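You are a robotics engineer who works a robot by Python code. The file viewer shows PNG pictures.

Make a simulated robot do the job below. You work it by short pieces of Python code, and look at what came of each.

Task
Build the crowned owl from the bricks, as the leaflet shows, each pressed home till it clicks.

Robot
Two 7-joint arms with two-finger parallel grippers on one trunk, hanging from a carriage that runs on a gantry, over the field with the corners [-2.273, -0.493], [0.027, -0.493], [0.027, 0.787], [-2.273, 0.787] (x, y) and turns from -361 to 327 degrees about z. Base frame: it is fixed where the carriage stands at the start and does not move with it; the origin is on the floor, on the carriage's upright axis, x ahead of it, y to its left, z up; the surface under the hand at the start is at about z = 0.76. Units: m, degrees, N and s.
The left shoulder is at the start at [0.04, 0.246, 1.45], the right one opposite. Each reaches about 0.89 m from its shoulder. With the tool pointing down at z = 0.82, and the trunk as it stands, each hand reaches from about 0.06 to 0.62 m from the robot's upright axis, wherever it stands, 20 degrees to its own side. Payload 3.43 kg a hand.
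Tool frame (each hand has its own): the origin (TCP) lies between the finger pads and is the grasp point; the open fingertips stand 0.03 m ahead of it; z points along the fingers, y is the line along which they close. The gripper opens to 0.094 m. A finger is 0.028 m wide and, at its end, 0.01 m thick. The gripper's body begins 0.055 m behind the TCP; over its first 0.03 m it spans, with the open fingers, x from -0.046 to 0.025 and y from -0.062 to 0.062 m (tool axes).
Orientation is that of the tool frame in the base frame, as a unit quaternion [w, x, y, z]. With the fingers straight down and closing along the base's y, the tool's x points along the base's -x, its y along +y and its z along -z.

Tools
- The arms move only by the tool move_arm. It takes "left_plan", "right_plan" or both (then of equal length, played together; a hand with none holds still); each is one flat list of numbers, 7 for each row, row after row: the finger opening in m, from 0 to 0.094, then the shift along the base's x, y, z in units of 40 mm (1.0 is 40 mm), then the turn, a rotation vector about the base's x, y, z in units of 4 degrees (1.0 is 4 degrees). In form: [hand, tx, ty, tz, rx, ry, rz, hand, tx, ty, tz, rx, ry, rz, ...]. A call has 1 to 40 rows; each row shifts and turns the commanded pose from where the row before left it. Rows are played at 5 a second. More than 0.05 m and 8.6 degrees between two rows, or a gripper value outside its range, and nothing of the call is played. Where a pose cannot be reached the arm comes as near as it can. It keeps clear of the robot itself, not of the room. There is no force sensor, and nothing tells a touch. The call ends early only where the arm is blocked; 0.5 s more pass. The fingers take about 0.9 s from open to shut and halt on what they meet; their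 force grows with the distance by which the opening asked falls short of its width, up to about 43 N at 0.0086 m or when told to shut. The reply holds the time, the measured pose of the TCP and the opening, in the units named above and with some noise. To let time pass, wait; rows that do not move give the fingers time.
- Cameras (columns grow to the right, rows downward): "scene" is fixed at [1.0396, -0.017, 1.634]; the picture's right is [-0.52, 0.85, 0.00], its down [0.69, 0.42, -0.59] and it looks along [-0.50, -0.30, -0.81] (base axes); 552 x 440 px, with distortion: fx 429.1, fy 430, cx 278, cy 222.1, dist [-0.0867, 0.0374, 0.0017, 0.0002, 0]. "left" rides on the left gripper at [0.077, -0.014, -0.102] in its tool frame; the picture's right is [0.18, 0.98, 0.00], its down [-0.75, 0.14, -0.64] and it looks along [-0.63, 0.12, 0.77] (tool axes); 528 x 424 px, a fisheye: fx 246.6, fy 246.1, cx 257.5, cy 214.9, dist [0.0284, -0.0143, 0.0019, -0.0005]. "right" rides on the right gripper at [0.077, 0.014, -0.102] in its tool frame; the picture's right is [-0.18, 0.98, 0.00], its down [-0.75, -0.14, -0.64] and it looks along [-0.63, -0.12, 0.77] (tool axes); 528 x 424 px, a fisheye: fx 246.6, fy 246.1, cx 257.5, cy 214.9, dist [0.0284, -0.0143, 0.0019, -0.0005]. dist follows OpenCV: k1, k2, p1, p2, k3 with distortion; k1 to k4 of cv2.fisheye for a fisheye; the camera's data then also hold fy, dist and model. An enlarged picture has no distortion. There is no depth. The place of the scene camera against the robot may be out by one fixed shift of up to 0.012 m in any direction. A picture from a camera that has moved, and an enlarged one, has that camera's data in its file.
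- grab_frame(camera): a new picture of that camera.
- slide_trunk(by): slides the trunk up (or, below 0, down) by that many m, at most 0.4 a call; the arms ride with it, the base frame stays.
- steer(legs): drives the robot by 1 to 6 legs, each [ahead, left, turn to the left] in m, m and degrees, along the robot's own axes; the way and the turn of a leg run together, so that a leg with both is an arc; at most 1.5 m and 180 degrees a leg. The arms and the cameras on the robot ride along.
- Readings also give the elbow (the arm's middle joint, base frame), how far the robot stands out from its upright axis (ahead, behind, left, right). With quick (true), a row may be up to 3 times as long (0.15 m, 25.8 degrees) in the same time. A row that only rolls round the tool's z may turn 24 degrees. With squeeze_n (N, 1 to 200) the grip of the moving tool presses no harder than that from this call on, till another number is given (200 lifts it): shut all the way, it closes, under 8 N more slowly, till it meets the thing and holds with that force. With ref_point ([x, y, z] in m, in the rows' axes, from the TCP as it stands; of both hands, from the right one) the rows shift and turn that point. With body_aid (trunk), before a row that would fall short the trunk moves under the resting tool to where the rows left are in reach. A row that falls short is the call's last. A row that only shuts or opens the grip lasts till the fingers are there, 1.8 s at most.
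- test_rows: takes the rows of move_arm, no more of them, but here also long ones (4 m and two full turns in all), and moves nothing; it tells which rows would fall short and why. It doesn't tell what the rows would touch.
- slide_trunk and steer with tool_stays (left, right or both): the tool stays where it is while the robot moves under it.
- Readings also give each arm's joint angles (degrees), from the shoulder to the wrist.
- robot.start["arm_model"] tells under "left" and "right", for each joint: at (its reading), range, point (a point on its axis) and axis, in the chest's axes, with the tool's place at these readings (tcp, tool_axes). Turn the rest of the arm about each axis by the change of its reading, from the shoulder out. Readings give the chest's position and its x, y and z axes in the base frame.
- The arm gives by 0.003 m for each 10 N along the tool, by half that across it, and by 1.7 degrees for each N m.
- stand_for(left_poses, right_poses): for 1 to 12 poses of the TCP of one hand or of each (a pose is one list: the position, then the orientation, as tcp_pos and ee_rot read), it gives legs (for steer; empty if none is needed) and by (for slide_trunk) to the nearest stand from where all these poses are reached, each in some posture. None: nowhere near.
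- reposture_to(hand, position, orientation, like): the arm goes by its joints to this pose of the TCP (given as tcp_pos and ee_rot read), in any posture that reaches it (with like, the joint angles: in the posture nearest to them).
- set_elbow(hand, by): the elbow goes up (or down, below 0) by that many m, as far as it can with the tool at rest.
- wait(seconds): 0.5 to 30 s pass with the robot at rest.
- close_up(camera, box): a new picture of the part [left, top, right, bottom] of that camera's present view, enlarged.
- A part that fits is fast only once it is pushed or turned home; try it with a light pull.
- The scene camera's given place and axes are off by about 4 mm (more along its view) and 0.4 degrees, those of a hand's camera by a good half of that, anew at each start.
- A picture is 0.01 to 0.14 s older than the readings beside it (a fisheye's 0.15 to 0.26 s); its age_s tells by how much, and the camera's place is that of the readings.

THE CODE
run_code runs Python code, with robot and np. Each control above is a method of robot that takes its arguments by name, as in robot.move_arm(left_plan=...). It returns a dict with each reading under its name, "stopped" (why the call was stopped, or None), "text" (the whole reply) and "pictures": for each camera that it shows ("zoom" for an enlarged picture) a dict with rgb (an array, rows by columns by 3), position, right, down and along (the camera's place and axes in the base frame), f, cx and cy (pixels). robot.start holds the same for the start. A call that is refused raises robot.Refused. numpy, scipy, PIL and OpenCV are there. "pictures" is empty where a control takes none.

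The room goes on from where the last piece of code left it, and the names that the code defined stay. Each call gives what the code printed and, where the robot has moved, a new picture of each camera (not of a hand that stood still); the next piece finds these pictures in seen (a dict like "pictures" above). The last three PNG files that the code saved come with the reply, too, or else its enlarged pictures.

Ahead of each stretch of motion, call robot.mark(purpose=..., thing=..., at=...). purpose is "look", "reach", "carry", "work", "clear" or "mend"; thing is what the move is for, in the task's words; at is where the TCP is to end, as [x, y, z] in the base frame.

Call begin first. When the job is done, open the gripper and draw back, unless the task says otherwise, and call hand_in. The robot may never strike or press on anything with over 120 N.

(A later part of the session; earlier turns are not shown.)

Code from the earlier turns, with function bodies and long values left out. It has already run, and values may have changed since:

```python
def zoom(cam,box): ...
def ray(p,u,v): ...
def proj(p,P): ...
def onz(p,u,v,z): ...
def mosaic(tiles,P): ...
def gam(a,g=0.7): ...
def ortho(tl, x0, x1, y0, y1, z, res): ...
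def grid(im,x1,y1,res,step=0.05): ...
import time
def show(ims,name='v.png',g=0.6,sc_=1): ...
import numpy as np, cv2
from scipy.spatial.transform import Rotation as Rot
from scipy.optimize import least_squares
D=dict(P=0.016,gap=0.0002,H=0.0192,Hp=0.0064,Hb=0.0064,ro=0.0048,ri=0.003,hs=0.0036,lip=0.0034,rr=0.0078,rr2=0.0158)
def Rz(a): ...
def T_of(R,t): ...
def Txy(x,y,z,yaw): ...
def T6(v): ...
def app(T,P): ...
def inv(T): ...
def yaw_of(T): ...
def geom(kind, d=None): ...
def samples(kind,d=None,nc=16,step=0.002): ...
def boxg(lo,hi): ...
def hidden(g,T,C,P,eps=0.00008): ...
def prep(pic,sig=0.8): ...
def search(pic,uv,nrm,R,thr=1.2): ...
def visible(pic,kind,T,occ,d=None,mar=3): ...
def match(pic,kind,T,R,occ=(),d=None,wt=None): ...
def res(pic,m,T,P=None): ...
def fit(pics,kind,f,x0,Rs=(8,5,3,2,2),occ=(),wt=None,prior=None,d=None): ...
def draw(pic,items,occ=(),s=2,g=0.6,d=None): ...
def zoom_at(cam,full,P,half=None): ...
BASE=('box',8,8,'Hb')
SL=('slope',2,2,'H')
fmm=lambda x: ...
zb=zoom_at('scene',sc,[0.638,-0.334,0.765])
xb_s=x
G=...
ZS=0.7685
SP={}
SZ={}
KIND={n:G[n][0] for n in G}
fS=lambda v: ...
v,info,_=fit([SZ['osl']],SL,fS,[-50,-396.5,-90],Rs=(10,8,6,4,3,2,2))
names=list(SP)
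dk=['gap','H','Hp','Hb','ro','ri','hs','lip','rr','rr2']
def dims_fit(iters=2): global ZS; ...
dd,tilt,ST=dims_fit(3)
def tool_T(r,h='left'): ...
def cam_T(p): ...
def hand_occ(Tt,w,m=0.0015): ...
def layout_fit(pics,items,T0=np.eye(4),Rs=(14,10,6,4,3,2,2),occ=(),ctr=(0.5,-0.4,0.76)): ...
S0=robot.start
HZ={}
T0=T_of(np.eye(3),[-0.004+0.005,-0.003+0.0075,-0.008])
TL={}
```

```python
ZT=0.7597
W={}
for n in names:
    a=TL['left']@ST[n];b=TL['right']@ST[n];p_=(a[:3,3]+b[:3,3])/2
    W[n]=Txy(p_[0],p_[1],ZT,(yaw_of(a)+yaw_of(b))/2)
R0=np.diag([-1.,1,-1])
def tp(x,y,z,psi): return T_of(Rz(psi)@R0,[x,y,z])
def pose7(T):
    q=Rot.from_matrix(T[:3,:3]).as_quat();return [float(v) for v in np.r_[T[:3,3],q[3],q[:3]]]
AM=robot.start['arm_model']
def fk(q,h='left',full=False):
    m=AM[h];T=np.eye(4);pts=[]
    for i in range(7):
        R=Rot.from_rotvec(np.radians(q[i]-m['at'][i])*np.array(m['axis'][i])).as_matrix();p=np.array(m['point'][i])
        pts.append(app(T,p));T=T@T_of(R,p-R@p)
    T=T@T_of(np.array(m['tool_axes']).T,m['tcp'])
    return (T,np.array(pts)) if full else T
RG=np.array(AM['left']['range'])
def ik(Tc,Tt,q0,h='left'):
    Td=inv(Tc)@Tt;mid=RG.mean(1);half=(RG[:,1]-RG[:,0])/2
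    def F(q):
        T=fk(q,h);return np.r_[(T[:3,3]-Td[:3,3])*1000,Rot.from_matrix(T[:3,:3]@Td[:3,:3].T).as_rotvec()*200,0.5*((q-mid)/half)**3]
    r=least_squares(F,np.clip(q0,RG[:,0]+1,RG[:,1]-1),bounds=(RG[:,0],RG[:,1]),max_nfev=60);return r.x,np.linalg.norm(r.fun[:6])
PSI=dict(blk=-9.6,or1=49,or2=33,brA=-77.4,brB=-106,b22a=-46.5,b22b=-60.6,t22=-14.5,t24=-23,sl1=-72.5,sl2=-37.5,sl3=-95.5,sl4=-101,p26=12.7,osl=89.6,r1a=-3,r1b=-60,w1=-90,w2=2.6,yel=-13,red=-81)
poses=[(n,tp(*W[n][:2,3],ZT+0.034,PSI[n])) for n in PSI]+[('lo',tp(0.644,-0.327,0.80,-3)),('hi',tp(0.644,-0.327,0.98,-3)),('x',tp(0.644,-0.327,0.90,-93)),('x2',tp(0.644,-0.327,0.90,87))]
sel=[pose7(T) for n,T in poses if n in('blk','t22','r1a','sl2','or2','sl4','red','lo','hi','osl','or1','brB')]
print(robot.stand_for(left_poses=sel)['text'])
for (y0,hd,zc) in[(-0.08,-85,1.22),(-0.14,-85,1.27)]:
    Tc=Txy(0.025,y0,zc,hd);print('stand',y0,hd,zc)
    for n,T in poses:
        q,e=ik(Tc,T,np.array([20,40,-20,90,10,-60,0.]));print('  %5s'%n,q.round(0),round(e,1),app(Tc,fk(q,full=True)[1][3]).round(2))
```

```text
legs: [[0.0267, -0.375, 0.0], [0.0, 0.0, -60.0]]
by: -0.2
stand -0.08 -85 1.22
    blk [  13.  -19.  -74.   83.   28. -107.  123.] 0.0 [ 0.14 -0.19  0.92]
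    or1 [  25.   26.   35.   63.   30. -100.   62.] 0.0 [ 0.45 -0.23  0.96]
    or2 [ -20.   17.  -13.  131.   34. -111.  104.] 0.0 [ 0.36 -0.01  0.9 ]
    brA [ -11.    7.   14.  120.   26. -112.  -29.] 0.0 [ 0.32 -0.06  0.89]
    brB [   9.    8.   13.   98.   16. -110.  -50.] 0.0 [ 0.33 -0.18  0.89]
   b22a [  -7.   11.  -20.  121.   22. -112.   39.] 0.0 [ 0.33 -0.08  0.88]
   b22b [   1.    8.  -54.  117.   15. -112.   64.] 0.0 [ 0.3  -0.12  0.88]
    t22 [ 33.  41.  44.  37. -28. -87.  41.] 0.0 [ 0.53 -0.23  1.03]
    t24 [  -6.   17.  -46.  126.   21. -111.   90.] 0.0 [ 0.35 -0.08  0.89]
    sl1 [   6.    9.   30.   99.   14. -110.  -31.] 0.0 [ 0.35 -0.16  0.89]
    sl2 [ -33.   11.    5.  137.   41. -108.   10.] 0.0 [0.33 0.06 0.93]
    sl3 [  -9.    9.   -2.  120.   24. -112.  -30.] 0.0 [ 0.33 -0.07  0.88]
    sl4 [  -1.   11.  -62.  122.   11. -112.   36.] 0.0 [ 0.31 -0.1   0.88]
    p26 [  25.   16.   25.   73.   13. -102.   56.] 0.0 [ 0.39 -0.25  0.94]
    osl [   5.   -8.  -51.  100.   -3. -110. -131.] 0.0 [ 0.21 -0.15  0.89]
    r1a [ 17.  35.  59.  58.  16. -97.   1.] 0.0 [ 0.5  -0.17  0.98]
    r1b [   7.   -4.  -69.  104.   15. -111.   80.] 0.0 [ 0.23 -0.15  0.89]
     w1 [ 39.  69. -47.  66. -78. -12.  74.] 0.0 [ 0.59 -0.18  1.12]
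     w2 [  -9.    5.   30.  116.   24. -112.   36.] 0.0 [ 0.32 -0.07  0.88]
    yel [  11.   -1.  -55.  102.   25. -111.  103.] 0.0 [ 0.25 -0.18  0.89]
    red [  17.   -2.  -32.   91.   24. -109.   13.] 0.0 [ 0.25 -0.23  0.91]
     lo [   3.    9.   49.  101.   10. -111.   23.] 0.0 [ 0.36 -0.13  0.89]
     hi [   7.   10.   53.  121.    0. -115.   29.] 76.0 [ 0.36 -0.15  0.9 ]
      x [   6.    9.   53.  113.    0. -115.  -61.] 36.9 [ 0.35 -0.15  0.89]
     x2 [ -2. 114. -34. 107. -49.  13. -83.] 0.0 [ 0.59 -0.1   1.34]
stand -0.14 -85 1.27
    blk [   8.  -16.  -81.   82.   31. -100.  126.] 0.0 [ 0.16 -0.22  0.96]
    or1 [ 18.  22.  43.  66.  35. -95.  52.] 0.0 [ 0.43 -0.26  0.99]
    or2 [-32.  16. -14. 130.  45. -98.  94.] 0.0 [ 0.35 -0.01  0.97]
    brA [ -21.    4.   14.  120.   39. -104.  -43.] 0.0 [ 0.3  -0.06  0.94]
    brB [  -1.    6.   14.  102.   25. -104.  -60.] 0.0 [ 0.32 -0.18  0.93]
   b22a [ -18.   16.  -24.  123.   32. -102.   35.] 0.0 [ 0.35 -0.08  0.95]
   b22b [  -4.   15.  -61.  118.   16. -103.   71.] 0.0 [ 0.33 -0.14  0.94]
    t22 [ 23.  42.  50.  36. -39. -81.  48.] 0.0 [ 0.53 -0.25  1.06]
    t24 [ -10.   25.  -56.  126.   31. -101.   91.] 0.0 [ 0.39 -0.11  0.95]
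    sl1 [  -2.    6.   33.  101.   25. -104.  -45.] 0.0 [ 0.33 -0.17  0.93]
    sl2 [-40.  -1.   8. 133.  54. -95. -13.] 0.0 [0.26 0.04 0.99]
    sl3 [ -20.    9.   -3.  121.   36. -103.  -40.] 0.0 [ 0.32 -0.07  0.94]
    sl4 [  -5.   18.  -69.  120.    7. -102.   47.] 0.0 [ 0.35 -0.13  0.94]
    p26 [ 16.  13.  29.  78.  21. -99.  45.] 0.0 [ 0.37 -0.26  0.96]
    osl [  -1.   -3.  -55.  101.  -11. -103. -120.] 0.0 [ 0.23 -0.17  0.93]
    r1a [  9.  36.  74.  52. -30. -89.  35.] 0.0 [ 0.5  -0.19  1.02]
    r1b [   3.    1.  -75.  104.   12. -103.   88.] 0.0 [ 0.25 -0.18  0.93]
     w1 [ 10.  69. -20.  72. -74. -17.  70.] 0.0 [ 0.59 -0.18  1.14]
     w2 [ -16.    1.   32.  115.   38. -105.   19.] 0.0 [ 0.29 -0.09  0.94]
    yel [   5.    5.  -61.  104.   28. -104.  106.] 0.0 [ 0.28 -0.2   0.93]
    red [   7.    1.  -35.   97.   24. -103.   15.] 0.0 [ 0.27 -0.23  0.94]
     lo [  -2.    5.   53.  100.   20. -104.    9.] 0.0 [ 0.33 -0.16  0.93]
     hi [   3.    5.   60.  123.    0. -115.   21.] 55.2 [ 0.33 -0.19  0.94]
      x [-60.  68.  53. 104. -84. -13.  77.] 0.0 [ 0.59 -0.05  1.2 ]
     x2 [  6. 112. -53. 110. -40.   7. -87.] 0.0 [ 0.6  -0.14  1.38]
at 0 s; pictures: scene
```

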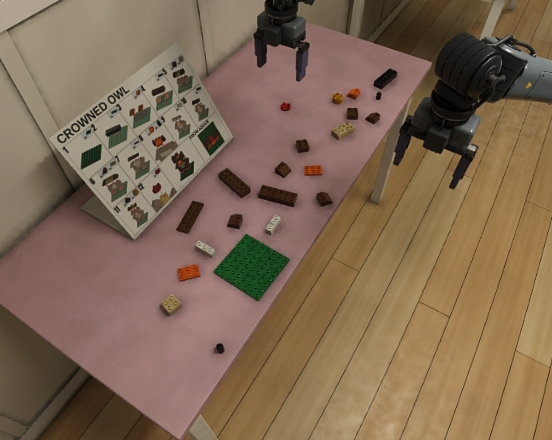

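```python
def ik2(Tc,Tt,q0,h='left',it=40):
    Td=inv(Tc)@Tt;m=AM[h];mid=RG.mean(1);half=(RG[:,1]-RG[:,0])/2;q=np.array(q0,float)
    ax0=np.array(m['axis']);p0=np.array(m['point']);at=np.array(m['at']);Tt0=T_of(np.array(m['tool_axes']).T,m['tcp'])
    for k in range(it):
        Rs=Rot.from_rotvec(np.radians(q-at)[:,None]*ax0).as_matrix();R=np.eye(3);t=np.zeros(3);A=[];Pp=[]
        for i in range(7):
            A.append(R@ax0[i]);Pp.append(R@p0[i]+t);t=t+R@(p0[i]-Rs[i]@p0[i]);R=R@Rs[i]
        T=T_of(R,t)@Tt0;A=np.array(A);Pp=np.array(Pp)
        J=np.vstack([np.cross(A,T[:3,3]-Pp).T,0.2*A.T]);e=np.r_[Td[:3,3]-T[:3,3],0.2*Rot.from_matrix(Td[:3,:3]@T[:3,:3].T).as_rotvec()]
        Jp=J.T@np.linalg.inv(J@J.T+1e-5*np.eye(6));u=(q-mid)/half
        g=-(u**5)/half*30*(1 if k<it-4 else 0)
        dq=Jp@e+(np.eye(7)-Jp@J)@g;dq*=min(1,0.3/abs(dq).max());q=np.clip(q+np.degrees(dq),RG[:,0],RG[:,1])
    return q,np.linalg.norm(e)*1e3,app(Tc,Pp[3])
PS=[(n,T) for n,T in poses if n!='x2']+[(n+'^',T_of(np.eye(3),[0,0,0.08])@T) for n,T in poses if n in('blk','sl2','sl4','or2','w2','r1b','osl')]
out=[]
for y0 in(-0.12,-0.18,-0.24,-0.30):
  for hd in(-65,-80,-95):
    for zc in(1.28,1.32,1.36):
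        Tc=Txy(0.025,y0,zc,hd);L=[]
        for n,T in PS:
            q,e,el=ik2(Tc,T,[0,15,0,100,10,-95,0],it=25);L.append((min((q-RG[:,0]).min(),(RG[:,1]-q).min())-e,n))
        L.sort();print(y0,hd,zc,[(n,round(m)) for m,n in L[:6]])
```

```text
-0.12 -65 1.28 [('hi', -60), ('osl^', -51), ('blk^', -21), ('t22', -16), ('blk', -10), ('or2^', -4)]
-0.12 -65 1.32 [('t22', -36), ('hi', -31), ('blk', -19), ('osl^', -13), ('blk^', -11), ('r1a', 0)]
-0.12 -65 1.36 [('t22', -54), ('blk', -39), ('r1a', -15), ('blk^', -10), ('hi', -3), ('osl^', -2)]
-0.12 -80 1.28 [('osl^', -98), ('hi', -76), ('osl', -16), ('x', -11), ('w2^', -5), ('sl4^', 0)]
-0.12 -80 1.32 [('osl^', -48), ('hi', -44), ('osl', -1), ('blk', 3), ('x', 4), ('blk^', 4)]
-0.12 -80 1.36 [('t22', -19), ('osl^', -16), ('hi', -14), ('blk', 2), ('blk^', 4), ('osl', 6)]
-0.12 -95 1.28 [('osl^', -143), ('hi', -83), ('osl', -55), ('x', -15), ('sl2^', -15), ('w2^', -6)]
-0.12 -95 1.32 [('osl^', -93), ('hi', -49), ('osl', -12), ('sl2', -5), ('x', 3), ('sl2^', 5)]
-0.12 -95 1.36 [('sl2', -95), ('osl^', -55), ('hi', -18), ('osl', 2), ('t22', 2), ('blk', 7)]
-0.18 -65 1.28 [('osl^', -94), ('hi', -72), ('osl', -16), ('x', -9), ('w2^', -4), ('sl4^', 0)]
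-0.18 -65 1.32 [('osl^', -46), ('hi', -41), ('t22', -5), ('osl', -1), ('blk^', 4), ('blk', 4)]
-0.18 -65 1.36 [('t22', -28), ('osl^', -16), ('hi', -11), ('blk', 3), ('blk^', 4), ('osl', 8)]
-0.18 -80 1.28 [('osl^', -138), ('hi', -85), ('osl', -51), ('sl2^', -19), ('x', -16), ('w2^', -4)]
-0.18 -80 1.32 [('osl^', -89), ('hi', -50), ('osl', -10), ('x', 3), ('sl2^', 4), ('w2^', 6)]
-0.18 -80 1.36 [('t22', -62), ('osl^', -51), ('hi', -19), ('sl2', -10), ('osl', 3), ('blk', 5)]
-0.18 -95 1.28 [('osl^', -182), ('osl', -98), ('hi', -89), ('or2^', -43), ('sl2^', -36), ('x', -18)]
-0.18 -95 1.32 [('osl^', -133), ('sl2', -106), ('osl', -60), ('hi', -53), ('or2^', 1), ('sl2^', 2)]
-0.18 -95 1.36 [('sl2', -216), ('osl^', -98), ('hi', -21), ('sl2^', -12), ('brA', -3), ('osl', -1)]
-0.24 -65 1.28 [('osl^', -132), ('hi', -82), ('osl', -46), ('x', -14), ('sl2^', -11), ('w2^', -4)]
-0.24 -65 1.32 [('osl^', -86), ('hi', -48), ('osl', -10), ('x', 3), ('sl2^', 5), ('w2^', 6)]
-0.24 -65 1.36 [('osl^', -46), ('hi', -16), ('t22', -1), ('osl', 4), ('sl2', 7), ('blk', 7)]
-0.24 -80 1.28 [('osl^', -174), ('osl', -95), ('hi', -91), ('or2^', -42), ('sl2^', -42), ('x', -19)]
-0.24 -80 1.32 [('osl^', -128), ('sl2', -83), ('osl', -55), ('hi', -54), ('or2^', 2), ('sl2^', 2)]
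-0.24 -80 1.36 [('osl^', -95), ('sl2', -26), ('hi', -21), ('osl', 0), ('sl2^', 5), ('brA', 5)]
-0.24 -95 1.28 [('osl^', -218), ('osl', -140), ('hi', -92), ('sl2', -92), ('or2^', -77), ('or2', -34)]
-0.24 -95 1.32 [('osl^', -171), ('sl2', -168), ('osl', -107), ('hi', -55), ('or2', -55), ('sl2^', -30)]
-0.24 -95 1.36 [('sl2', -191), ('osl^', -140), ('brA', -96), ('sl2^', -92), ('or2^', -34), ('hi', -23)]
-0.3 -65 1.28 [('osl^', -168), ('osl', -91), ('hi', -87), ('or2^', -37), ('sl2^', -35), ('x', -17)]
-0.3 -65 1.32 [('osl^', -125), ('osl', -53), ('hi', -52), ('sl2', -24), ('or2^', 2), ('sl2^', 2)]
-0.3 -65 1.36 [('osl^', -91), ('hi', -20), ('osl', 0), ('sl2', 0), ('or2^', 9), ('x', 9)]
-0.3 -80 1.28 [('osl^', -211), ('osl', -135), ('hi', -94), ('or2^', -78), ('sl2', -47), ('sl2^', -43)]
-0.3 -80 1.32 [('osl^', -167), ('sl2', -149), ('osl', -102), ('hi', -56), ('or2^', -14), ('sl2^', 0)]
-0.3 -80 1.36 [('sl2', -272), ('osl^', -135), ('sl2^', -47), ('brA', -35), ('hi', -23), ('osl', -13)]
-0.3 -95 1.28 [('osl^', -254), ('sl2', -193), ('osl', -179), ('or2', -153), ('hi', -92), ('or2^', -80)]
-0.3 -95 1.32 [('osl^', -211), ('osl', -150), ('sl3', -122), ('sl2^', -114), ('brA', -80), ('sl2', -78)]
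-0.3 -95 1.36 [('sl2^', -193), ('osl^', -179), ('or2^', -153), ('brA', -145), ('sl2', -87), ('osl', -40)]
at 0 s; pictures: none, as the robot has not moved
```

```python
PSI['osl']=-90.4
poses=[(n,tp(*W[n][:2,3],ZT+0.034,PSI[n])) for n in PSI]+[('lo',tp(0.644,-0.327,0.80,-3)),('hi',tp(0.644,-0.327,0.92,-3)),('x2',tp(0.644,-0.327,0.91,87))]
PS=poses+[(n+'^',T_of(np.eye(3),[0,0,0.08])@T) for n,T in poses if n in('blk','sl2','sl4','or2','w2','r1b','osl')]
for y0,hd in((-0.10,-85),(-0.13,-80),(-0.13,-85),(-0.16,-80),(-0.16,-75),(-0.2,-72)):
    for zc in(1.31,1.33,1.35):
        Tc=Txy(0.025,y0,zc,hd);L=[]
        for n,T in PS:
            best=-999
            for q7 in(0,100):
                q,e,el=ik2(Tc,T,[0,15,0,100,10,-95,q7],it=30);best=max(best,min((q-RG[:,0]).min(),(RG[:,1]-q).min())-e)
            L.append((best,n))
            if n in('t22',): j4=q[3]
        L.sort();print(y0,hd,zc,[(n,round(m)) for m,n in L[:6]],'j4 t22',round(j4))
def foot(n,T=None):
    g=geom(KIND[n]);T=W[n] if T is None else T
    if KIND[n][0]=='round':
        t=np.linspace(0,6.283,40);P=np.stack([g['cyl'][0][2]*np.cos(t),g['cyl'][0][2]*np.sin(t),0*t],1)
    else:
        t=np.linspace(-1,1,30);o=np.ones(30);P=np.stack([np.r_[t,o,t,-o]*g['a'],np.r_[o,t,-o,t]*g['b'],np.zeros(120)],1)
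    return app(T,P)
def clearance(Tt,w,others):
    L=[]
    for m in others:
        p=app(inv(Tt),foot(m));dx=np.maximum(abs(p[:,0])-0.014,0);dy=np.maximum(abs(abs(p[:,1])-(w/2+0.005))-0.005,0)
        L.append((round(float(np.hypot(dx,dy).min())*1e3,1),m))
    return sorted(L)[:2]
for n in PSI:
    w=KIND[n][2]*0.016+0.016
    print(n,(W[n][:2,3]*1e3).round(1),round(yaw_of(W[n]),1),PSI[n],clearance(tp(*W[n][:2,3],0.79,PSI[n]),w,[m for m in names if m!=n]))
```

```text
-0.1 -85 1.31 [('hi', -4), ('x2', 0), ('blk', 5), ('w2^', 5), ('blk^', 5), ('sl4^', 6)] j4 t22 13
-0.1 -85 1.33 [('t22', 2), ('hi', 2), ('x2', 3), ('blk', 4), ('blk^', 5), ('w2^', 8)] j4 t22 23
-0.1 -85 1.35 [('t22', -14), ('blk', 3), ('blk^', 5), ('hi', 5), ('x2', 6), ('sl2', 8)] j4 t22 23
-0.13 -80 1.31 [('hi', -5), ('x2', -1), ('blk', 5), ('blk^', 5), ('w2^', 5), ('sl4^', 6)] j4 t22 20
-0.13 -80 1.33 [('hi', 2), ('x2', 3), ('blk', 4), ('blk^', 5), ('t22', 5), ('w2^', 8)] j4 t22 20
-0.13 -80 1.35 [('t22', -11), ('blk', 4), ('blk^', 5), ('hi', 5), ('x2', 6), ('sl2', 9)] j4 t22 20
-0.13 -85 1.31 [('hi', -6), ('x2', -2), ('sl2^', 4), ('w2^', 5), ('r1b^', 5), ('osl^', 6)] j4 t22 28
-0.13 -85 1.33 [('hi', 2), ('x2', 3), ('blk', 6), ('blk^', 7), ('sl2', 8), ('sl2^', 8)] j4 t22 17
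-0.13 -85 1.35 [('t22', 2), ('sl2', 4), ('hi', 5), ('blk', 5), ('x2', 6), ('blk^', 7)] j4 t22 21
-0.16 -80 1.31 [('hi', -7), ('x2', -3), ('sl2^', 4), ('w2^', 5), ('r1b^', 5), ('osl^', 6)] j4 t22 31
-0.16 -80 1.33 [('hi', 2), ('x2', 2), ('blk', 6), ('blk^', 7), ('sl2^', 7), ('sl2', 8)] j4 t22 23
-0.16 -80 1.35 [('t22', -8), ('hi', 5), ('blk', 5), ('x2', 6), ('sl2', 6), ('blk^', 7)] j4 t22 2
-0.16 -75 1.31 [('hi', -5), ('x2', -1), ('w2^', 5), ('blk^', 5), ('blk', 5), ('sl2^', 5)] j4 t22 23
-0.16 -75 1.33 [('t22', -9), ('hi', 2), ('x2', 3), ('blk', 5), ('blk^', 5), ('w2^', 8)] j4 t22 2
-0.16 -75 1.35 [('t22', -6), ('blk', 4), ('hi', 5), ('blk^', 5), ('x2', 6), ('sl2', 10)] j4 t22 19
-0.2 -72 1.31 [('hi', -7), ('x2', -2), ('sl2^', 3), ('w2^', 5), ('r1b^', 5), ('osl^', 6)] j4 t22 30
-0.2 -72 1.33 [('hi', 2), ('x2', 3), ('blk', 7), ('sl2^', 7), ('blk^', 7), ('w2^', 8)] j4 t22 23
-0.2 -72 1.35 [('t22', -7), ('hi', 5), ('x2', 6), ('blk', 6), ('blk^', 7), ('sl2', 10)] j4 t22 8
blk [-176.8 -335.8] -9.7 -9.6 [(72.1, 'r1b'), (103.4, 'osl')]
or1 [ 734.5 -440.8] 49.0 49 [(11.7, 'base'), (18.9, 'w1')]
or2 [ 308.1 -348. ] 33.0 33 [(17.7, 'sl3'), (56.0, 'b22a')]
brA [ 439.1 -380.7] -77.4 -77.4 [(32.8, 'w2'), (37.4, 'sl3')]
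brB [ 460.7 -502.4] 74.1 -106 [(48.9, 'brA'), (65.7, 'p26')]
b22a [ 246.9 -415.8] 43.6 -46.5 [(37.4, 'or2'), (57.6, 'sl3')]
b22b [  44.2 -354. ] 29.4 -60.6 [(12.5, 't24'), (26.7, 'sl4')]
t22 [ 820.1 -420.5] -14.6 -14.5 [(35.7, 'or1'), (106.5, 'r1a')]
t24 [ 128.3 -345.1] -23.0 -23 [(38.2, 'b22b'), (84.0, 'sl4')]
sl1 [ 562.3 -430.4] -72.8 -72.5 [(19.2, 'base'), (45.2, 'brB')]
sl2 [ 383.8 -273.7] 142.8 -37.5 [(48.3, 'brA'), (51.4, 'or2')]
sl3 [ 353.4 -416.1] 83.7 -95.5 [(26.0, 'or2'), (39.0, 'brA')]
sl4 [  25.5 -294.3] -101.4 -101 [(18.9, 'b22b'), (46.6, 't24')]
p26 [ 606.1 -536.3] 12.6 12.7 [(57.6, 'w1'), (63.4, 'sl1')]
osl [ -49.3 -394. ] -90.6 -90.4 [(9.8, 'yel'), (48.8, 'b22b')]
r1a [ 843.6 -273.5] -11.5 -3 [(104.4, 't22'), (118.4, 'base')]
r1b [ -78.9 -319.4] -8.8 -60 [(20.3, 'blk'), (43.9, 'osl')]
w1 [ 667.  -442.9] 89.9 -90 [(13.4, 'or1'), (35.7, 'base')]
w2 [ 524.2 -342.6] 2.5 2.6 [(38.8, 'base'), (50.7, 'sl1')]
yel [   4.  -424.5] -13.0 -13 [(23.1, 'b22b'), (29.3, 'osl')]
red [ 117.6 -547.8] 8.8 -81 [(123.2, 'yel'), (132.9, 'b22a')]
at 0 s; pictures: none, as the robot has not moved
```

```python
for i in range(3):
    r=robot.grab_frame(camera='left');print(r['text'][:200],r['pictures']['left']['position'],r['pictures']['left']['along'],[k for k in r])
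robot.mark(purpose='reach',thing='black 2x6 brick',at=[-0.177,-0.336,0.796])
r=robot.steer(legs=[[0,0,-85],[0.1417,0.0117,0]]);print(r['text'])
r=robot.slide_trunk(by=-0.13);print(r['text'])
```

```text
taken [ 0.3822 -0.0726  1.1936] [ 0.6313  0.1179 -0.7665] ['stopped', 'text', 'taken', 'pictures']
taken [ 0.3822 -0.0726  1.1936] [ 0.6313  0.1179 -0.7665] ['stopped', 'text', 'taken', 'pictures']
taken [ 0.3822 -0.0726  1.1936] [ 0.6313  0.1179 -0.7665] ['stopped', 'text', 'taken', 'pictures']
clock: 5.2
left_tcp_pos: [0.0184, -0.6016, 1.091]
left_ee_rot: [0.0, 0.669, 0.743, -0.001]
left_grip_width: 0.0939
left_joint angles: [24.7, -11.6, -40.4, 88.0, 18.1, -115.2, 24.7]
left_elbow: [0.2042, -0.3184, 1.1608]
right_tcp_pos: [-0.396, -0.4857, 1.0621]
right_ee_rot: [0.0, 0.667, 0.745, -0.001]
right_grip_width: 0.0942
right_joint angles: [-33.8, 91.8, 8.1, 119.6, -66.6, -11.1, 117.9]
right_elbow: [-0.548, -0.2765, 1.4469]
trunk travel left (down, up): [-0.683, 0.098]
robot x, y, heading: [0.0265, -0.1383, -83.5]
stands out: [0.511, 0.094, 0.314, 0.654]
chest position: [0.0259, -0.1375, 1.4508]
chest axes: [[0.1072, -0.9942, 0.0001], [0.9942, 0.1072, 0.0], [0.0, 0.0001, 1.0]]
clock: 7.3
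left_tcp_pos: [0.0164, -0.6032, 0.9624]
left_ee_rot: [0.001, 0.667, 0.745, 0.001]
left_grip_width: 0.0939
left_joint angles: [24.6, -11.6, -40.3, 87.9, 17.8, -115.0, 24.9]
left_elbow: [0.2046, -0.3218, 1.0341]
right_tcp_pos: [-0.3972, -0.4869, 0.9323]
right_ee_rot: [0.0, 0.667, 0.745, -0.001]
right_grip_width: 0.0942
right_joint angles: [-35.1, 91.5, 9.5, 119.5, -66.7, -11.3, 117.7]
right_elbow: [-0.5473, -0.2757, 1.3165]
trunk travel left (down, up): [-0.553, 0.228]
robot x, y, heading: [0.0266, -0.1388, -83.5]
stands out: [0.511, 0.094, 0.314, 0.654]
chest position: [0.0266, -0.1396, 1.3217]
chest axes: [[0.1072, -0.9942, 0.0002], [0.9942, 0.1072, -0.0001], [0.0001, 0.0002, 1.0]]
at 7 s; pictures: scene, right, left
```

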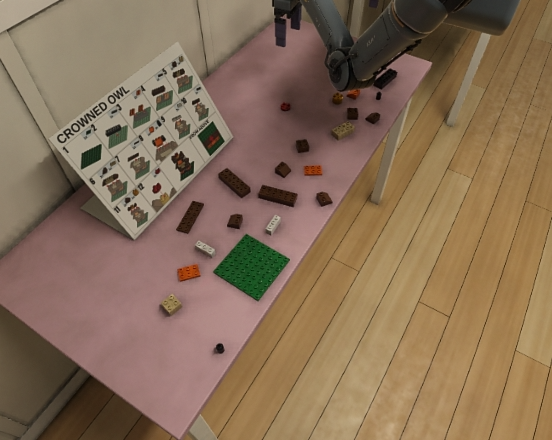

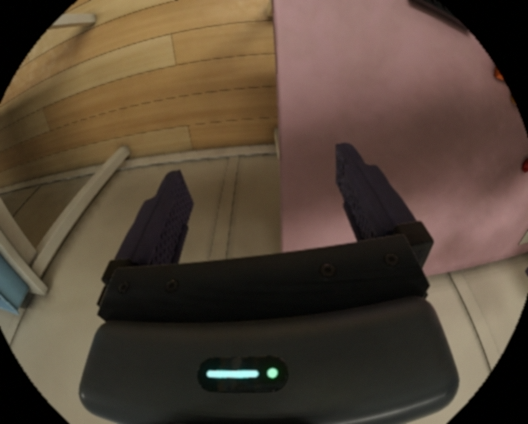

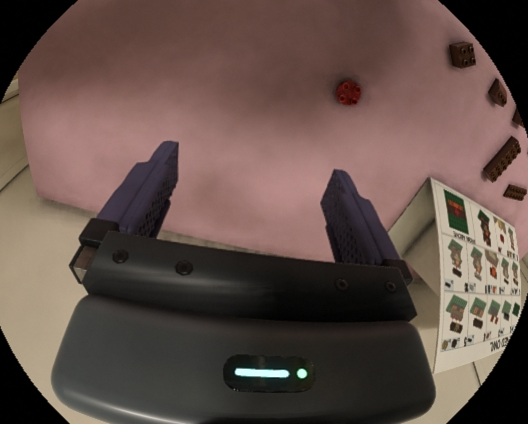

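```python
LAST=r
X0=inv(tool_T(S0))@cam_T(S0['pictures']['left']);print(X0.round(4))
X1=inv(tool_T(r))@cam_T(seen['left']);print(X1.round(4))
CAL=[dict(Tt=tool_T(S0),Tc=cam_T(S0['pictures']['left']),w=0.094,pics=HZ['left'],names=list(names))]
def full(cam='left'): return robot.grab_frame(camera=cam)['pictures'][cam]
fl=full()
CAL.append(dict(Tt=tool_T(r),Tc=cam_T(fl),w=0.094,pics=[zoom_at('left',fl,W[n][:3,3]) for n in('red','b22a','sl3','brB')],names=list(names)))
def psi_of(T): return yaw_of(T_of(T[:3,:3]@R0,[0,0,0]))
Tn=tool_T(r);CMD=dict(p=Tn[:3,3].copy(),psi=psi_of(Tn),w=0.094)
def dense(wps,blend):
    P=[np.array(w,float) for w in wps];out=[P[0]]
    for i in range(1,len(P)-1):
        a,b,c=P[i-1],P[i],P[i+1];bl=blend[i-1] if np.ndim(blend) else blend
        la=np.linalg.norm((a-b)[:3]);lc=np.linalg.norm((c-b)[:3])
        fa=min(bl/max(la,1e-9),0.5 if i>1 else 0.9);fc=min(bl/max(lc,1e-9),0.5 if i<len(P)-2 else 0.9)
        s=b+(a-b)*fa;e=b+(c-b)*fc
        out+=[(1-t)**2*s+2*t*(1-t)*b+t*t*e for t in np.linspace(0,1,15)]
    out.append(P[-1]);return np.array(out)
def plan(wps,blend=0.04,v=0.046,vr=8.3,v0=0.25,v1=0.12,acc=0.22):
    # wps: [x,y,z,psi,opening]; returns the poses row by row
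    Q=dense([np.r_[CMD['p'],CMD['psi'],CMD['w']]]+list(wps),blend);d=np.diff(Q,axis=0)
    s=np.r_[0,np.cumsum(np.maximum(np.linalg.norm(d[:,:3],axis=1)/v,abs(d[:,3])/vr)+1e-9)]
    u=np.linspace(0,s[-1],2000);sp=np.minimum(1,np.minimum(np.sqrt(v0**2*0.5+2*acc*1.5*u),np.sqrt(v1**2*0.5+2*acc*(s[-1]-u))))
    t=np.r_[0,np.cumsum(np.diff(u)/((sp[1:]+sp[:-1])/2))];n=max(1,int(np.ceil(t[-1])))
    uu=np.interp(np.linspace(0,t[-1],n+1)[1:],t,u)
    return np.stack([np.interp(uu,s,Q[:,k]) for k in range(5)],1)
def rows_of(Q):
    d=np.diff(np.vstack([np.r_[CMD['p'],CMD['psi'],CMD['w']],Q]),axis=0)
    return [float(x) for q,e in zip(Q,d) for x in(np.clip(q[4],0,0.094),e[0]/0.04,e[1]/0.04,e[2]/0.04,0,0,e[3]/4)]
def test(Q):
    t=robot.test_rows(left_plan=rows_of(Q))['text'];print(len(Q),'rows:',t);return t
LOG=[]
def status(r):
    T=tool_T(r);print('t',r['clock'],'tcp',(T[:3,3]*1e3).round(1),'psi %.2f'%psi_of(T),'tilt',np.degrees(T[:2,2]).round(2),'off',((T[:3,3]-CMD['p'])*1e3).round(1),'w',r['left_grip_width'],'q',r['left_joint angles'],'stop',r['stopped'])
def run(Q,**kw):
    global LAST
    Q=np.atleast_2d(np.array(Q,float))
    r=robot.move_arm(left_plan=rows_of(Q),**kw)
    CMD.update(p=Q[-1,:3].copy(),psi=Q[-1,3],w=Q[-1,4]);LAST=r;LOG.append((dict(CMD),{k:v for k,v in r.items() if k!='pictures'}));status(r)
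    extra=[l for l in r['text'].split('\n') if not any(l.startswith(k) for k in('clock','left_','right_','trunk travel','robot x','stands out','chest'))]
    if extra: print(extra)
    return r
Q=plan([[-0.177,-0.336,0.90,-9.7,0.056],[-0.177,-0.336,0.845,-9.7,0.052]],blend=0.08)
print(Q.round(3));test(Q)
```

```text
[[ 1.861e-01 -7.531e-01 -6.311e-01  7.690e-02]
 [ 9.825e-01  1.429e-01  1.192e-01 -1.490e-02]
 [ 4.000e-04 -6.422e-01  7.665e-01 -1.019e-01]
 [ 0.000e+00  0.000e+00  0.000e+00  1.000e+00]]
[[ 0.1806 -0.7531 -0.6325  0.0773]
 [ 0.9836  0.1412  0.1128 -0.0128]
 [ 0.0044 -0.6424  0.7663 -0.1013]
 [ 0.      0.      0.      1.    ]]
[[ 9.0000e-03 -5.9400e-01  9.6000e-01 -8.1014e+01  9.3000e-02]
 [-4.0000e-03 -5.7500e-01  9.5600e-01 -7.5840e+01  9.0000e-02]
 [-2.4000e-02 -5.4800e-01  9.4900e-01 -6.8349e+01  8.6000e-02]
 [-4.4000e-02 -5.1900e-01  9.4300e-01 -6.0399e+01  8.2000e-02]
 [-6.5000e-02 -4.9000e-01  9.3600e-01 -5.2449e+01  7.8000e-02]
 [-8.6000e-02 -4.6200e-01  9.2900e-01 -4.4499e+01  7.4000e-02]
 [-1.0700e-01 -4.3300e-01  9.2300e-01 -3.6548e+01  7.0000e-02]
 [-1.2800e-01 -4.0400e-01  9.1600e-01 -2.8598e+01  6.6000e-02]
 [-1.4800e-01 -3.7600e-01  9.0700e-01 -2.0747e+01  6.2000e-02]
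 [-1.6500e-01 -3.5200e-01  8.9200e-01 -1.4209e+01  5.7000e-02]
 [-1.7500e-01 -3.3900e-01  8.7100e-01 -1.0557e+01  5.4000e-02]
 [-1.7700e-01 -3.3600e-01  8.5300e-01 -9.7380e+00  5.3000e-02]
 [-1.7700e-01 -3.3600e-01  8.4500e-01 -9.7000e+00  5.2000e-02]]
13 rows: left hand would fall short: row 1, 2, 3, 4, 5, 6, 7, 8, 9 (row 1: the arm would meet the robot's body; short by 0.012 m and 3.0 degrees; no clear posture reaches the last pose from here; it does with the tool turned by [-9.0, 12.0, 0.0] degrees about the base axes; with body_aid the robot looks for a place from which the rows are in reach)
at 7 s; pictures: scene, 089_zoom.png, 090_zoom.png, 091_zoom.png
```

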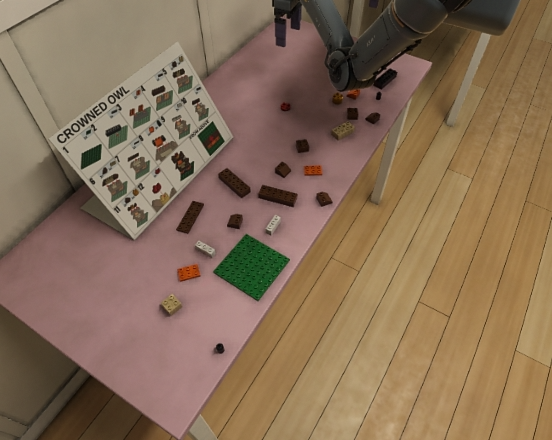

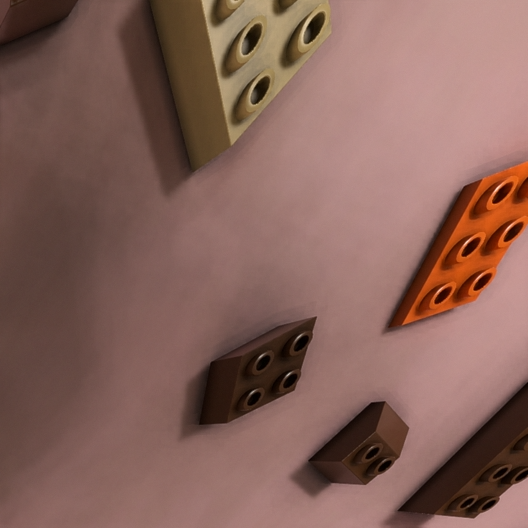

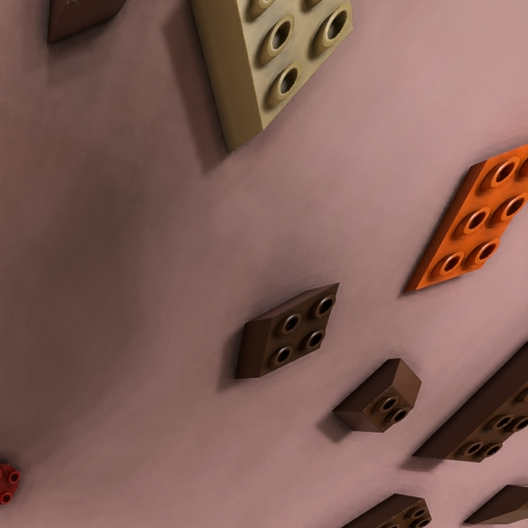

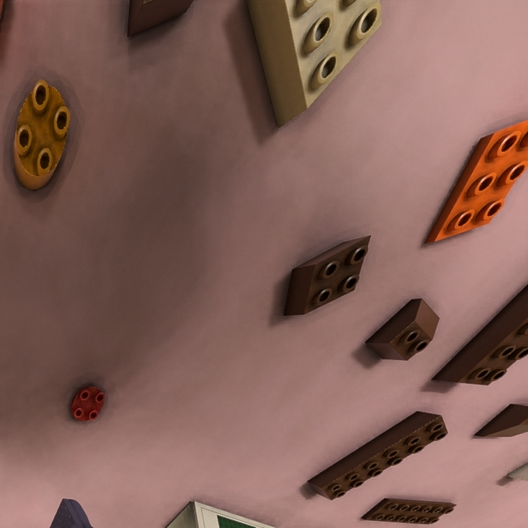

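```python
def testlong(wps):
    Q=np.array([list(w)+[0.05] for w in wps]);r=robot.test_rows(left_plan=rows_of(Q));return r['text']
via=[[0.3,-0.5,0.90,-50],[0.644,-0.327,0.86,-3]]
print(testlong(via))
for n in PSI:
    x,y=W[n][:2,3];print(n,testlong(via+[[x,y,0.86,PSI[n]],[x,y,0.793,PSI[n]]]))
```

```text
left hand would fall short: row 1, 2 (row 1: the arm would meet the robot's body; short by 0.308 m and 34.0 degrees; another posture of the arm reaches the last pose; with body_aid the robot looks for a place from which the rows are in reach)
blk left hand would fall short: row 1, 2, 3, 4 (row 1: the arm would meet the robot's body; short by 0.308 m and 34.0 degrees; no clear posture reaches the last pose from here; it does with the tool turned by [-9.0, 12.0, 0.0] degrees about the base axes; with body_aid the robot looks for a place from which the rows are in reach)
or1 left hand would fall short: row 1, 2, 3, 4 (row 1: the arm would meet the robot's body; short by 0.308 m and 34.0 degrees; another posture of the arm reaches the last pose; with body_aid the robot looks for a place from which the rows are in reach)
or2 left hand would fall short: row 1, 2, 3, 4 (row 1: the arm would meet the robot's body; short by 0.308 m and 34.0 degrees; another posture of the arm reaches the last pose; with body_aid the robot looks for a place from which the rows are in reach)
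brA left hand would fall short: row 1, 2, 3, 4 (row 1: the arm would meet the robot's body; short by 0.308 m and 34.0 degrees; another posture of the arm reaches the last pose; with body_aid the robot looks for a place from which the rows are in reach)
brB left hand would fall short: row 1, 2, 3, 4 (row 1: the arm would meet the robot's body; short by 0.308 m and 34.0 degrees; another posture of the arm reaches the last pose; with body_aid the robot looks for a place from which the rows are in reach)
b22a left hand would fall short: row 1, 2, 3 (row 1: the arm would meet the robot's body; short by 0.308 m and 34.0 degrees; another posture of the arm reaches the last pose; with body_aid the robot looks for a place from which the rows are in reach)
b22b left hand would fall short: row 1, 2, 3 (row 1: the arm would meet the robot's body; short by 0.308 m and 34.0 degrees; another posture of the arm reaches the last pose; with body_aid the robot looks for a place from which the rows are in reach)
t22 left hand would fall short: row 1, 2, 3, 4 (row 1: the arm would meet the robot's body; short by 0.308 m and 34.0 degrees; another posture of the arm reaches the last pose; with body_aid the robot looks for a place from which the rows are in reach)
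t24 left hand would fall short: row 1, 2, 3, 4 (row 1: the arm would meet the robot's body; short by 0.308 m and 34.0 degrees; another posture of the arm reaches the last pose; with body_aid the robot looks for a place from which the rows are in reach)
sl1 left hand would fall short: row 1, 2, 3, 4 (row 1: the arm would meet the robot's body; short by 0.308 m and 34.0 degrees; another posture of the arm reaches the last pose; with body_aid the robot looks for a place from which the rows are in reach)
sl2 left hand would fall short: row 1, 2, 3, 4 (row 1: the arm would meet the robot's body; short by 0.308 m and 34.0 degrees; another posture of the arm reaches the last pose; with body_aid the robot looks for a place from which the rows are in reach)
sl3 left hand would fall short: row 1, 2, 3, 4 (row 1: the arm would meet the robot's body; short by 0.308 m and 34.0 degrees; another posture of the arm reaches the last pose; with body_aid the robot looks for a place from which the rows are in reach)
sl4 left hand would fall short: row 1, 2, 3, 4 (row 1: the arm would meet the robot's body; short by 0.308 m and 34.0 degrees; another posture of the arm reaches the last pose; with body_aid the robot looks for a place from which the rows are in reach)
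p26 left hand would fall short: row 1, 2, 3, 4 (row 1: the arm would meet the robot's body; short by 0.308 m and 34.0 degrees; another posture of the arm reaches the last pose; with body_aid the robot looks for a place from which the rows are in reach)
osl left hand would fall short: row 1, 2, 3 (row 1: the arm would meet the robot's body; short by 0.308 m and 34.0 degrees; another posture of the arm reaches the last pose; with body_aid the robot looks for a place from which the rows are in reach)
r1a left hand would fall short: row 1, 2, 3, 4 (row 1: the arm would meet the robot's body; short by 0.308 m and 34.0 degrees; another posture of the arm reaches the last pose; with body_aid the robot looks for a place from which the rows are in reach)
r1b left hand would fall short: row 1, 2, 3 (row 1: the arm would meet the robot's body; short by 0.308 m and 34.0 degrees; another posture of the arm reaches the last pose; with body_aid the robot looks for a place from which the rows are in reach)
w1 left hand would fall short: row 1, 2, 3, 4 (row 1: the arm would meet the robot's body; short by 0.308 m and 34.0 degrees; another posture of the arm reaches the last pose; with body_aid the robot looks for a place from which the rows are in reach)
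w2 left hand would fall short: row 1, 2, 3, 4 (row 1: the arm would meet the robot's body; short by 0.308 m and 34.0 degrees; another posture of the arm reaches the last pose; with body_aid the robot looks for a place from which the rows are in reach)
yel left hand would fall short: row 1, 2, 3 (row 1: the arm would meet the robot's body; short by 0.308 m and 34.0 degrees; another posture of the arm reaches the last pose; with body_aid the robot looks for a place from which the rows are in reach)
red left hand would fall short: row 1, 2, 3 (row 1: the arm would meet the robot's body; short by 0.308 m and 34.0 degrees; another posture of the arm reaches the last pose; with body_aid the robot looks for a place from which the rows are in reach)
at 7 s; pictures: scene
```

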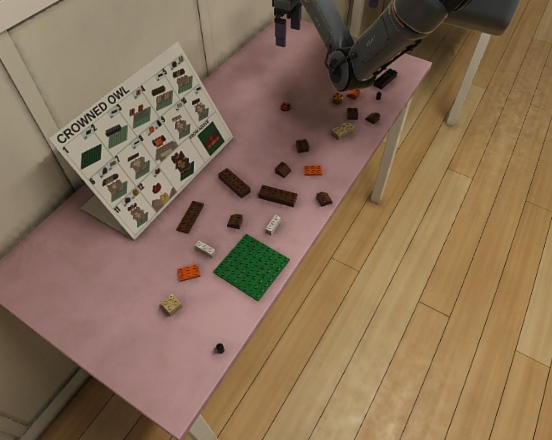

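```python
p0=CMD['p'];a0=CMD['psi']
for d in([0,0,-0.03,0],[0,0,0.02,0],[0.03,0,0,0],[-0.03,0,0,0],[0,0.03,0,0],[0,-0.03,0,0],[0,0,0,8],[0,0,0,-8],[0,0,-0.1,0],[0.3,0.1,-0.06,0],[0.3,0.1,-0.06,-30]):
    print(d,testlong([np.r_[p0,a0]+d]))
print(testlong([np.r_[p0,a0]+[0,0,-0.1,0],np.r_[p0,a0]+[0,0,-0.1,40],np.r_[p0,a0]+[0,0,-0.1,80]]))
z=zoom('scene',[260,0,552,140])
```

```text
[0, 0, -0.03, 0] every row is in reach
[0, 0, 0.02, 0] left hand would fall short: row 1 (row 1: joint 6 at its end (1 is at the shoulder); short by 0.02 m and 0.0 degrees; another posture of the arm reaches the last pose; with body_aid the robot looks for a place from which the rows are in reach)
[0.03, 0, 0, 0] left hand would fall short: row 1 (row 1: the arm would meet the robot's body; short by 0.03 m and 0.0 degrees; another posture of the arm reaches the last pose; with body_aid the robot looks for a place from which the rows are in reach)
[-0.03, 0, 0, 0] left hand would fall short: row 1 (row 1: the arm would meet the robot's body; short by 0.03 m and 0.0 degrees; another posture of the arm reaches the last pose; with body_aid the robot looks for a place from which the rows are in reach)
[0, 0.03, 0, 0] left hand would fall short: row 1 (row 1: the arm would meet the robot's body; short by 0.03 m and 0.0 degrees; another posture of the arm reaches the last pose; with body_aid the robot looks for a place from which the rows are in reach)
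[0, -0.03, 0, 0] every row is in reach
[0, 0, 0, 8] every row is in reach
[0, 0, 0, -8] left hand would fall short: row 1 (row 1: the arm would meet the robot's body; short by 0.0 m and 4.0 degrees; another posture of the arm reaches the last pose; with body_aid the robot looks for a place from which the rows are in reach)
[0, 0, -0.1, 0] left hand would fall short: row 1 (row 1: the arm would meet the robot's body; short by 0.048 m and 0.0 degrees; another posture of the arm reaches the last pose; with body_aid the robot looks for a place from which the rows are in reach)
[0.3, 0.1, -0.06, 0] left hand would fall short: row 1 (row 1: the arm would meet the robot's body; short by 0.322 m and 0.0 degrees; another posture of the arm reaches the last pose; with body_aid the robot looks for a place from which the rows are in reach)
[0.3, 0.1, -0.06, -30] left hand would fall short: row 1 (row 1: the arm would meet the robot's body; short by 0.322 m and 30.0 degrees; another posture of the arm reaches the last pose; with body_aid the robot looks for a place from which the rows are in reach)
left hand would fall short: row 1, 2, 3 (row 1: the arm would meet the robot's body; short by 0.048 m and 0.0 degrees; the last pose is in reach with the trunk moved by -0.05 m; with body_aid the robot looks for a place from which the rows are in reach)
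at 7 s; pictures: scene, 129_zoom.png
```

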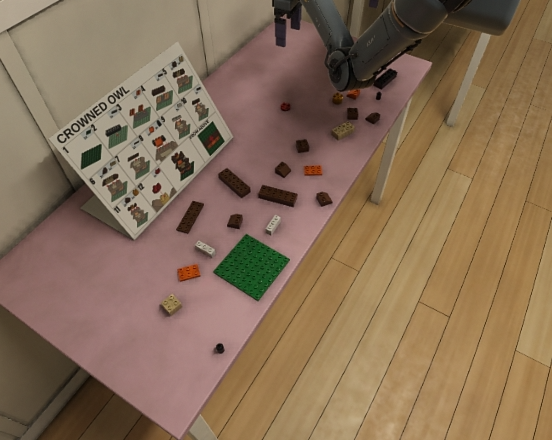

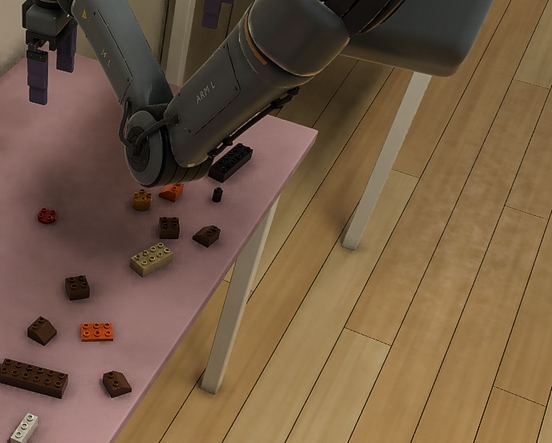

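```python
def sf(L): 
    return robot.stand_for(left_poses=[pose7(T) for T in L])['text'].replace('\n',' ')
site=[tp(0.644,-0.327,0.80,-3),tp(0.644,-0.327,0.92,-3)]
def at(n,psi,z=0.795): return tp(*W[n][:2,3],z,psi)
for psi in(-9.7,170.3):
    print('blk',psi,sf([at('blk',psi)]),'|',sf([at('blk',psi),at('blk',psi,0.85)]+site))
for n in('r1b','osl','yel','sl4','b22b','t24','t22','r1a','sl2'):
    print(n,sf([at(n,PSI[n]),at(n,PSI[n],0.85)]+site))
Tc=T_of(np.array(LAST['chest axes']).T,LAST['chest position'])
for n,T in poses:
    q,e,el=ik2(Tc,T,[-10,90,-10,100,-60,-10,60],it=40);print('%5s'%n,q.round(0),round(e,1),el.round(2))
```

```text
blk -9.7 legs: [[0.0, -0.075, 0.0]] by: 0.0 | legs: [[0.075, -0.075, 0.0]] by: 0.0
blk 170.3 legs: [[0.0, -0.075, 0.0]] by: 0.0 | legs: [[0.0, 0.0, -15.0]] by: 0.0
r1b legs: [] by: 0.0
osl legs: [] by: 0.0
yel legs: [] by: 0.0
sl4 legs: [] by: 0.0
b22b legs: [] by: 0.0
t24 legs: [] by: 0.0
t22 legs: [[0.1426, -0.0147, 0.0]] by: -0.3
r1a legs: [[0.0445, -0.0041, 0.0]] by: -0.3
sl2 legs: [] by: 0.0
  blk [  4. -17. -77.  74.  18. -91. 134.] 0.0 [ 0.15 -0.2   1.01]
  or1 [ 16.  30.  47.  50. -49. -81. 128.] 0.0 [ 0.48 -0.23  1.06]
  or2 [-25. -14.  24. 119. -66. -92. 156.] 0.0 [ 0.19 -0.05  1.01]
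  brA [ 13.  70. -52. 109. -60. -30. 119.] 0.0 [ 0.59 -0.17  1.19]
  brB [ 46.  60. -77.  88. -63. -20.  89.] 0.0 [ 0.57 -0.27  1.19]
 b22a [ 33.  43. -71. 109. -78. -44. 172.] 33.8 [ 0.5  -0.29  1.11]
 b22b [-12.   7. -43. 108. -34. -95. 101.] 0.0 [ 0.29 -0.1   0.99]
  t22 [ 28.  40.  45.  26. -12. -73.  24.] 0.0 [ 0.52 -0.26  1.12]
  t24 [-22.  13. -32. 117. -26. -92. 121.] 0.0 [ 0.33 -0.05  1.  ]
  sl1 [ 20.  71. -50.  88. -60. -17. 106.] 0.0 [ 0.59 -0.18  1.2 ]
  sl2 [-21.  71. -32. 124. -51. -43. 156.] 0.0 [ 0.59 -0.1   1.19]
  sl3 [ 40.  60. -80. 110. -63. -33. 118.] 0.0 [ 0.56 -0.25  1.17]
  sl4 [  48.    3. -109.  105.  -82.  -45.  172.] 23.0 [ 0.29 -0.4   1.09]
  p26 [ 22.  31.  17.  52. -75. -69. 141.] 0.0 [ 0.47 -0.26  1.07]
  osl [  52.   -7. -101.   82.  -78.  -37.  172.] 2.6 [ 0.23 -0.42  1.11]
  r1a [ 33.  69. -80.  26. -50.  28. 137.] 0.0 [ 0.59 -0.21  1.2 ]
  r1b [ -2.  -1. -65.  95. -22. -95. 111.] 0.0 [ 0.24 -0.16  0.98]
   w1 [ 28.  68. -53.  65. -61.  -8.  72.] 0.0 [ 0.59 -0.21  1.2 ]
   w2 [-27.  57.   4. 103. -70. -34. 172.] 6.6 [ 0.55 -0.07  1.15]
  yel [ -1.   1. -49.  97.  -6. -95. 126.] 0.0 [ 0.26 -0.17  0.98]
  red [ 60.  15. -96.  80. -71. -26. 154.] 0.0 [ 0.36 -0.43  1.15]
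   lo [-26.  82. -16.  90. -48.  -7. 167.] 0.0 [ 0.61 -0.12  1.26]
   hi [ 37. 102. -73. 105. -53.  -0. 172.] 15.1 [ 0.61 -0.1   1.36]
   x2 [-10. 109. -42. 106. -35.   5. -86.] 0.0 [ 0.61 -0.16  1.4 ]
at 7 s; pictures: scene
```

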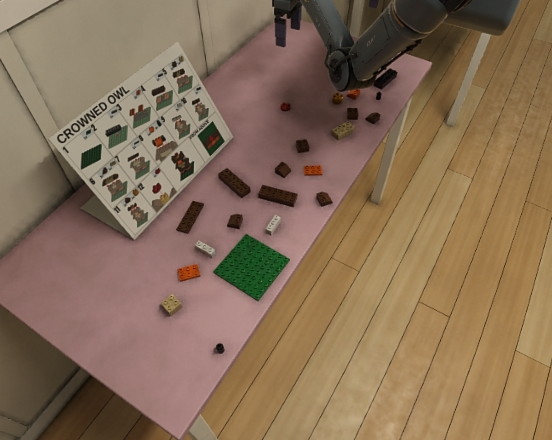

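```python
PS2=dict(blk=170.3,or1=229,or2=213,brA=102.6,brB=254.1,b22a=223.6,b22b=209.4,t22=165.4,t24=157,sl1=107.2,sl2=142.8,sl3=263.7,sl4=258.6,p26=192.6,osl=269.4,r1a=177,r1b=177,w1=269.9,w2=182.5,yel=167,red=188.8)
def ik3(Tc,Tt,q0,it=40,h='left'):
    q,e,el=ik2(Tc,Tt,q0,h,it);return q,e,el
for (y0,hd,zc) in[(-0.11,-103,1.32)]:
    Tc=Txy(0.026,y0,zc,hd);print(y0,hd,zc)
    L=[(n,at(n,PS2[n])) for n in PS2]+[('blk^',at('blk',170.3,0.88)),('lo',tp(0.644,-0.327,0.80,177)),('hi',tp(0.644,-0.327,0.98,177)),('x2',tp(0.644,-0.327,0.90,87)),('x1',tp(0.644,-0.327,0.90,267))]
    for n,T in L:
        q,e,el=ik2(Tc,T,[20,70,-60,100,-60,-20,0],it=40);print('%5s'%n,q.round(0),round(e,1),el.round(2))
Tnow=Txy(0.0266,-0.1388,1.3217,-83.7)
def oracle(Tc,T):
    Te=Tnow@inv(Tc)@T;a=psi_of(Te);a=CMD['psi']+(a-CMD['psi']+180)%360-180
    t=testlong([[*Te[:3,3],a]]);return 'OK' if ('another posture' in t or 'every row' in t) else t[t.find('degrees;')+8:][:110]
for n,T in L:
    if n in('blk','blk^','t22','r1a','r1b','osl','sl4','sl2','hi'): print(n,oracle(Tc,T),'|',sf([Tnow@inv(Tc)@T]))
```

```text
-0.11 -103 1.32
  blk [  58.  -16. -107.   72.  -73.  -27.   92.] 0.0 [ 0.08 -0.43  1.14]
  or1 [  3.  86. -63.  60. -32.  22.  47.] 0.0 [ 0.58 -0.3   1.27]
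  or2 [  5.  75. -63. 126. -45. -43.  73.] 0.0 [ 0.56 -0.3   1.21]
  brA [  5.  91. -68. 116. -30. -22. -52.] 0.0 [ 0.58 -0.29  1.3 ]
  brB [ 12.  81. -54.  98. -50. -14.  95.] 0.0 [ 0.57 -0.31  1.25]
 b22a [ 32.  63. -78. 119. -61. -40.  99.] 0.0 [ 0.52 -0.37  1.17]
 b22b [  62.   20. -115.  112.  -67.  -37.  133.] 0.0 [ 0.28 -0.5   1.15]
  t22 [ 22.  74. -96.  27. -23.  45. -17.] 0.0 [ 0.55 -0.32  1.2 ]
  t24 [  55.   37. -111.  121.  -65.  -45.   69.] 0.0 [ 0.38 -0.47  1.15]
  sl1 [  6.  93. -67.  97. -29.  -3. -57.] 0.0 [ 0.59 -0.29  1.31]
  sl2 [ -6.  89. -75. 128. -12. -38. -17.] 0.0 [ 0.59 -0.29  1.28]
  sl3 [  6.  78. -55. 117. -49. -32. 119.] 0.0 [ 0.57 -0.3   1.23]
  sl4 [ 42.  17. -98. 111. -84. -51. 172.] 51.2 [ 0.27 -0.44  1.08]
  p26 [ 19.  80. -59.  71. -49.   3.  14.] 0.0 [ 0.57 -0.32  1.25]
  osl [ 47.  10. -89.  92. -83. -43. 172.] 31.6 [ 0.23 -0.46  1.09]
  r1a [-18.  79. -85.  38.  18.  40.  21.] 0.0 [ 0.58 -0.25  1.23]
  r1b [  63.   -4. -115.   96.  -69.  -29.  110.] 0.0 [ 0.14 -0.48  1.16]
   w1 [  2.  91. -64.  77. -29.  12.  97.] 0.0 [ 0.58 -0.3   1.3 ]
   w2 [ -3.  98. -73. 110. -14. -12.  21.] 0.0 [ 0.59 -0.29  1.34]
  yel [  67.   16. -113.  100.  -64.  -27.   83.] 0.0 [ 0.25 -0.51  1.18]
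  red [  65.   36. -103.   94.  -63.  -22.   76.] 0.0 [ 0.37 -0.5   1.19]
 blk^ [  78.  -19. -112.   87.  -71.  -11.  110.] 0.0 [ 0.06 -0.47  1.24]
   lo [ -6. 100. -80.  94.  -5.   6.  11.] 0.0 [ 0.59 -0.29  1.35]
   hi [ 12. 128. -87. 114. -15.  14.   8.] 0.0 [ 0.54 -0.23  1.5 ]
   x2 [  0. 116. -84. 107.  -5.   9. -78.] 0.0 [ 0.57 -0.28  1.44]
   x1 [  6. 116. -87. 107.  -9.   9. 100.] 0.0 [ 0.57 -0.27  1.44]
blk OK | legs: [] by: 0.0
t22 OK | legs: [] by: -0.3
sl2 OK | legs: [] by: 0.0
sl4 OK | legs: [] by: 0.0
osl OK | legs: [] by: 0.0
r1a OK | legs: [[-0.0638, 0.0076, 0.0]] by: -0.3
r1b OK | legs: [] by: 0.0
blk^ OK | legs: [] by: 0.0
hi OK | legs: [] by: 0.0
at 7 s; pictures: scene
```

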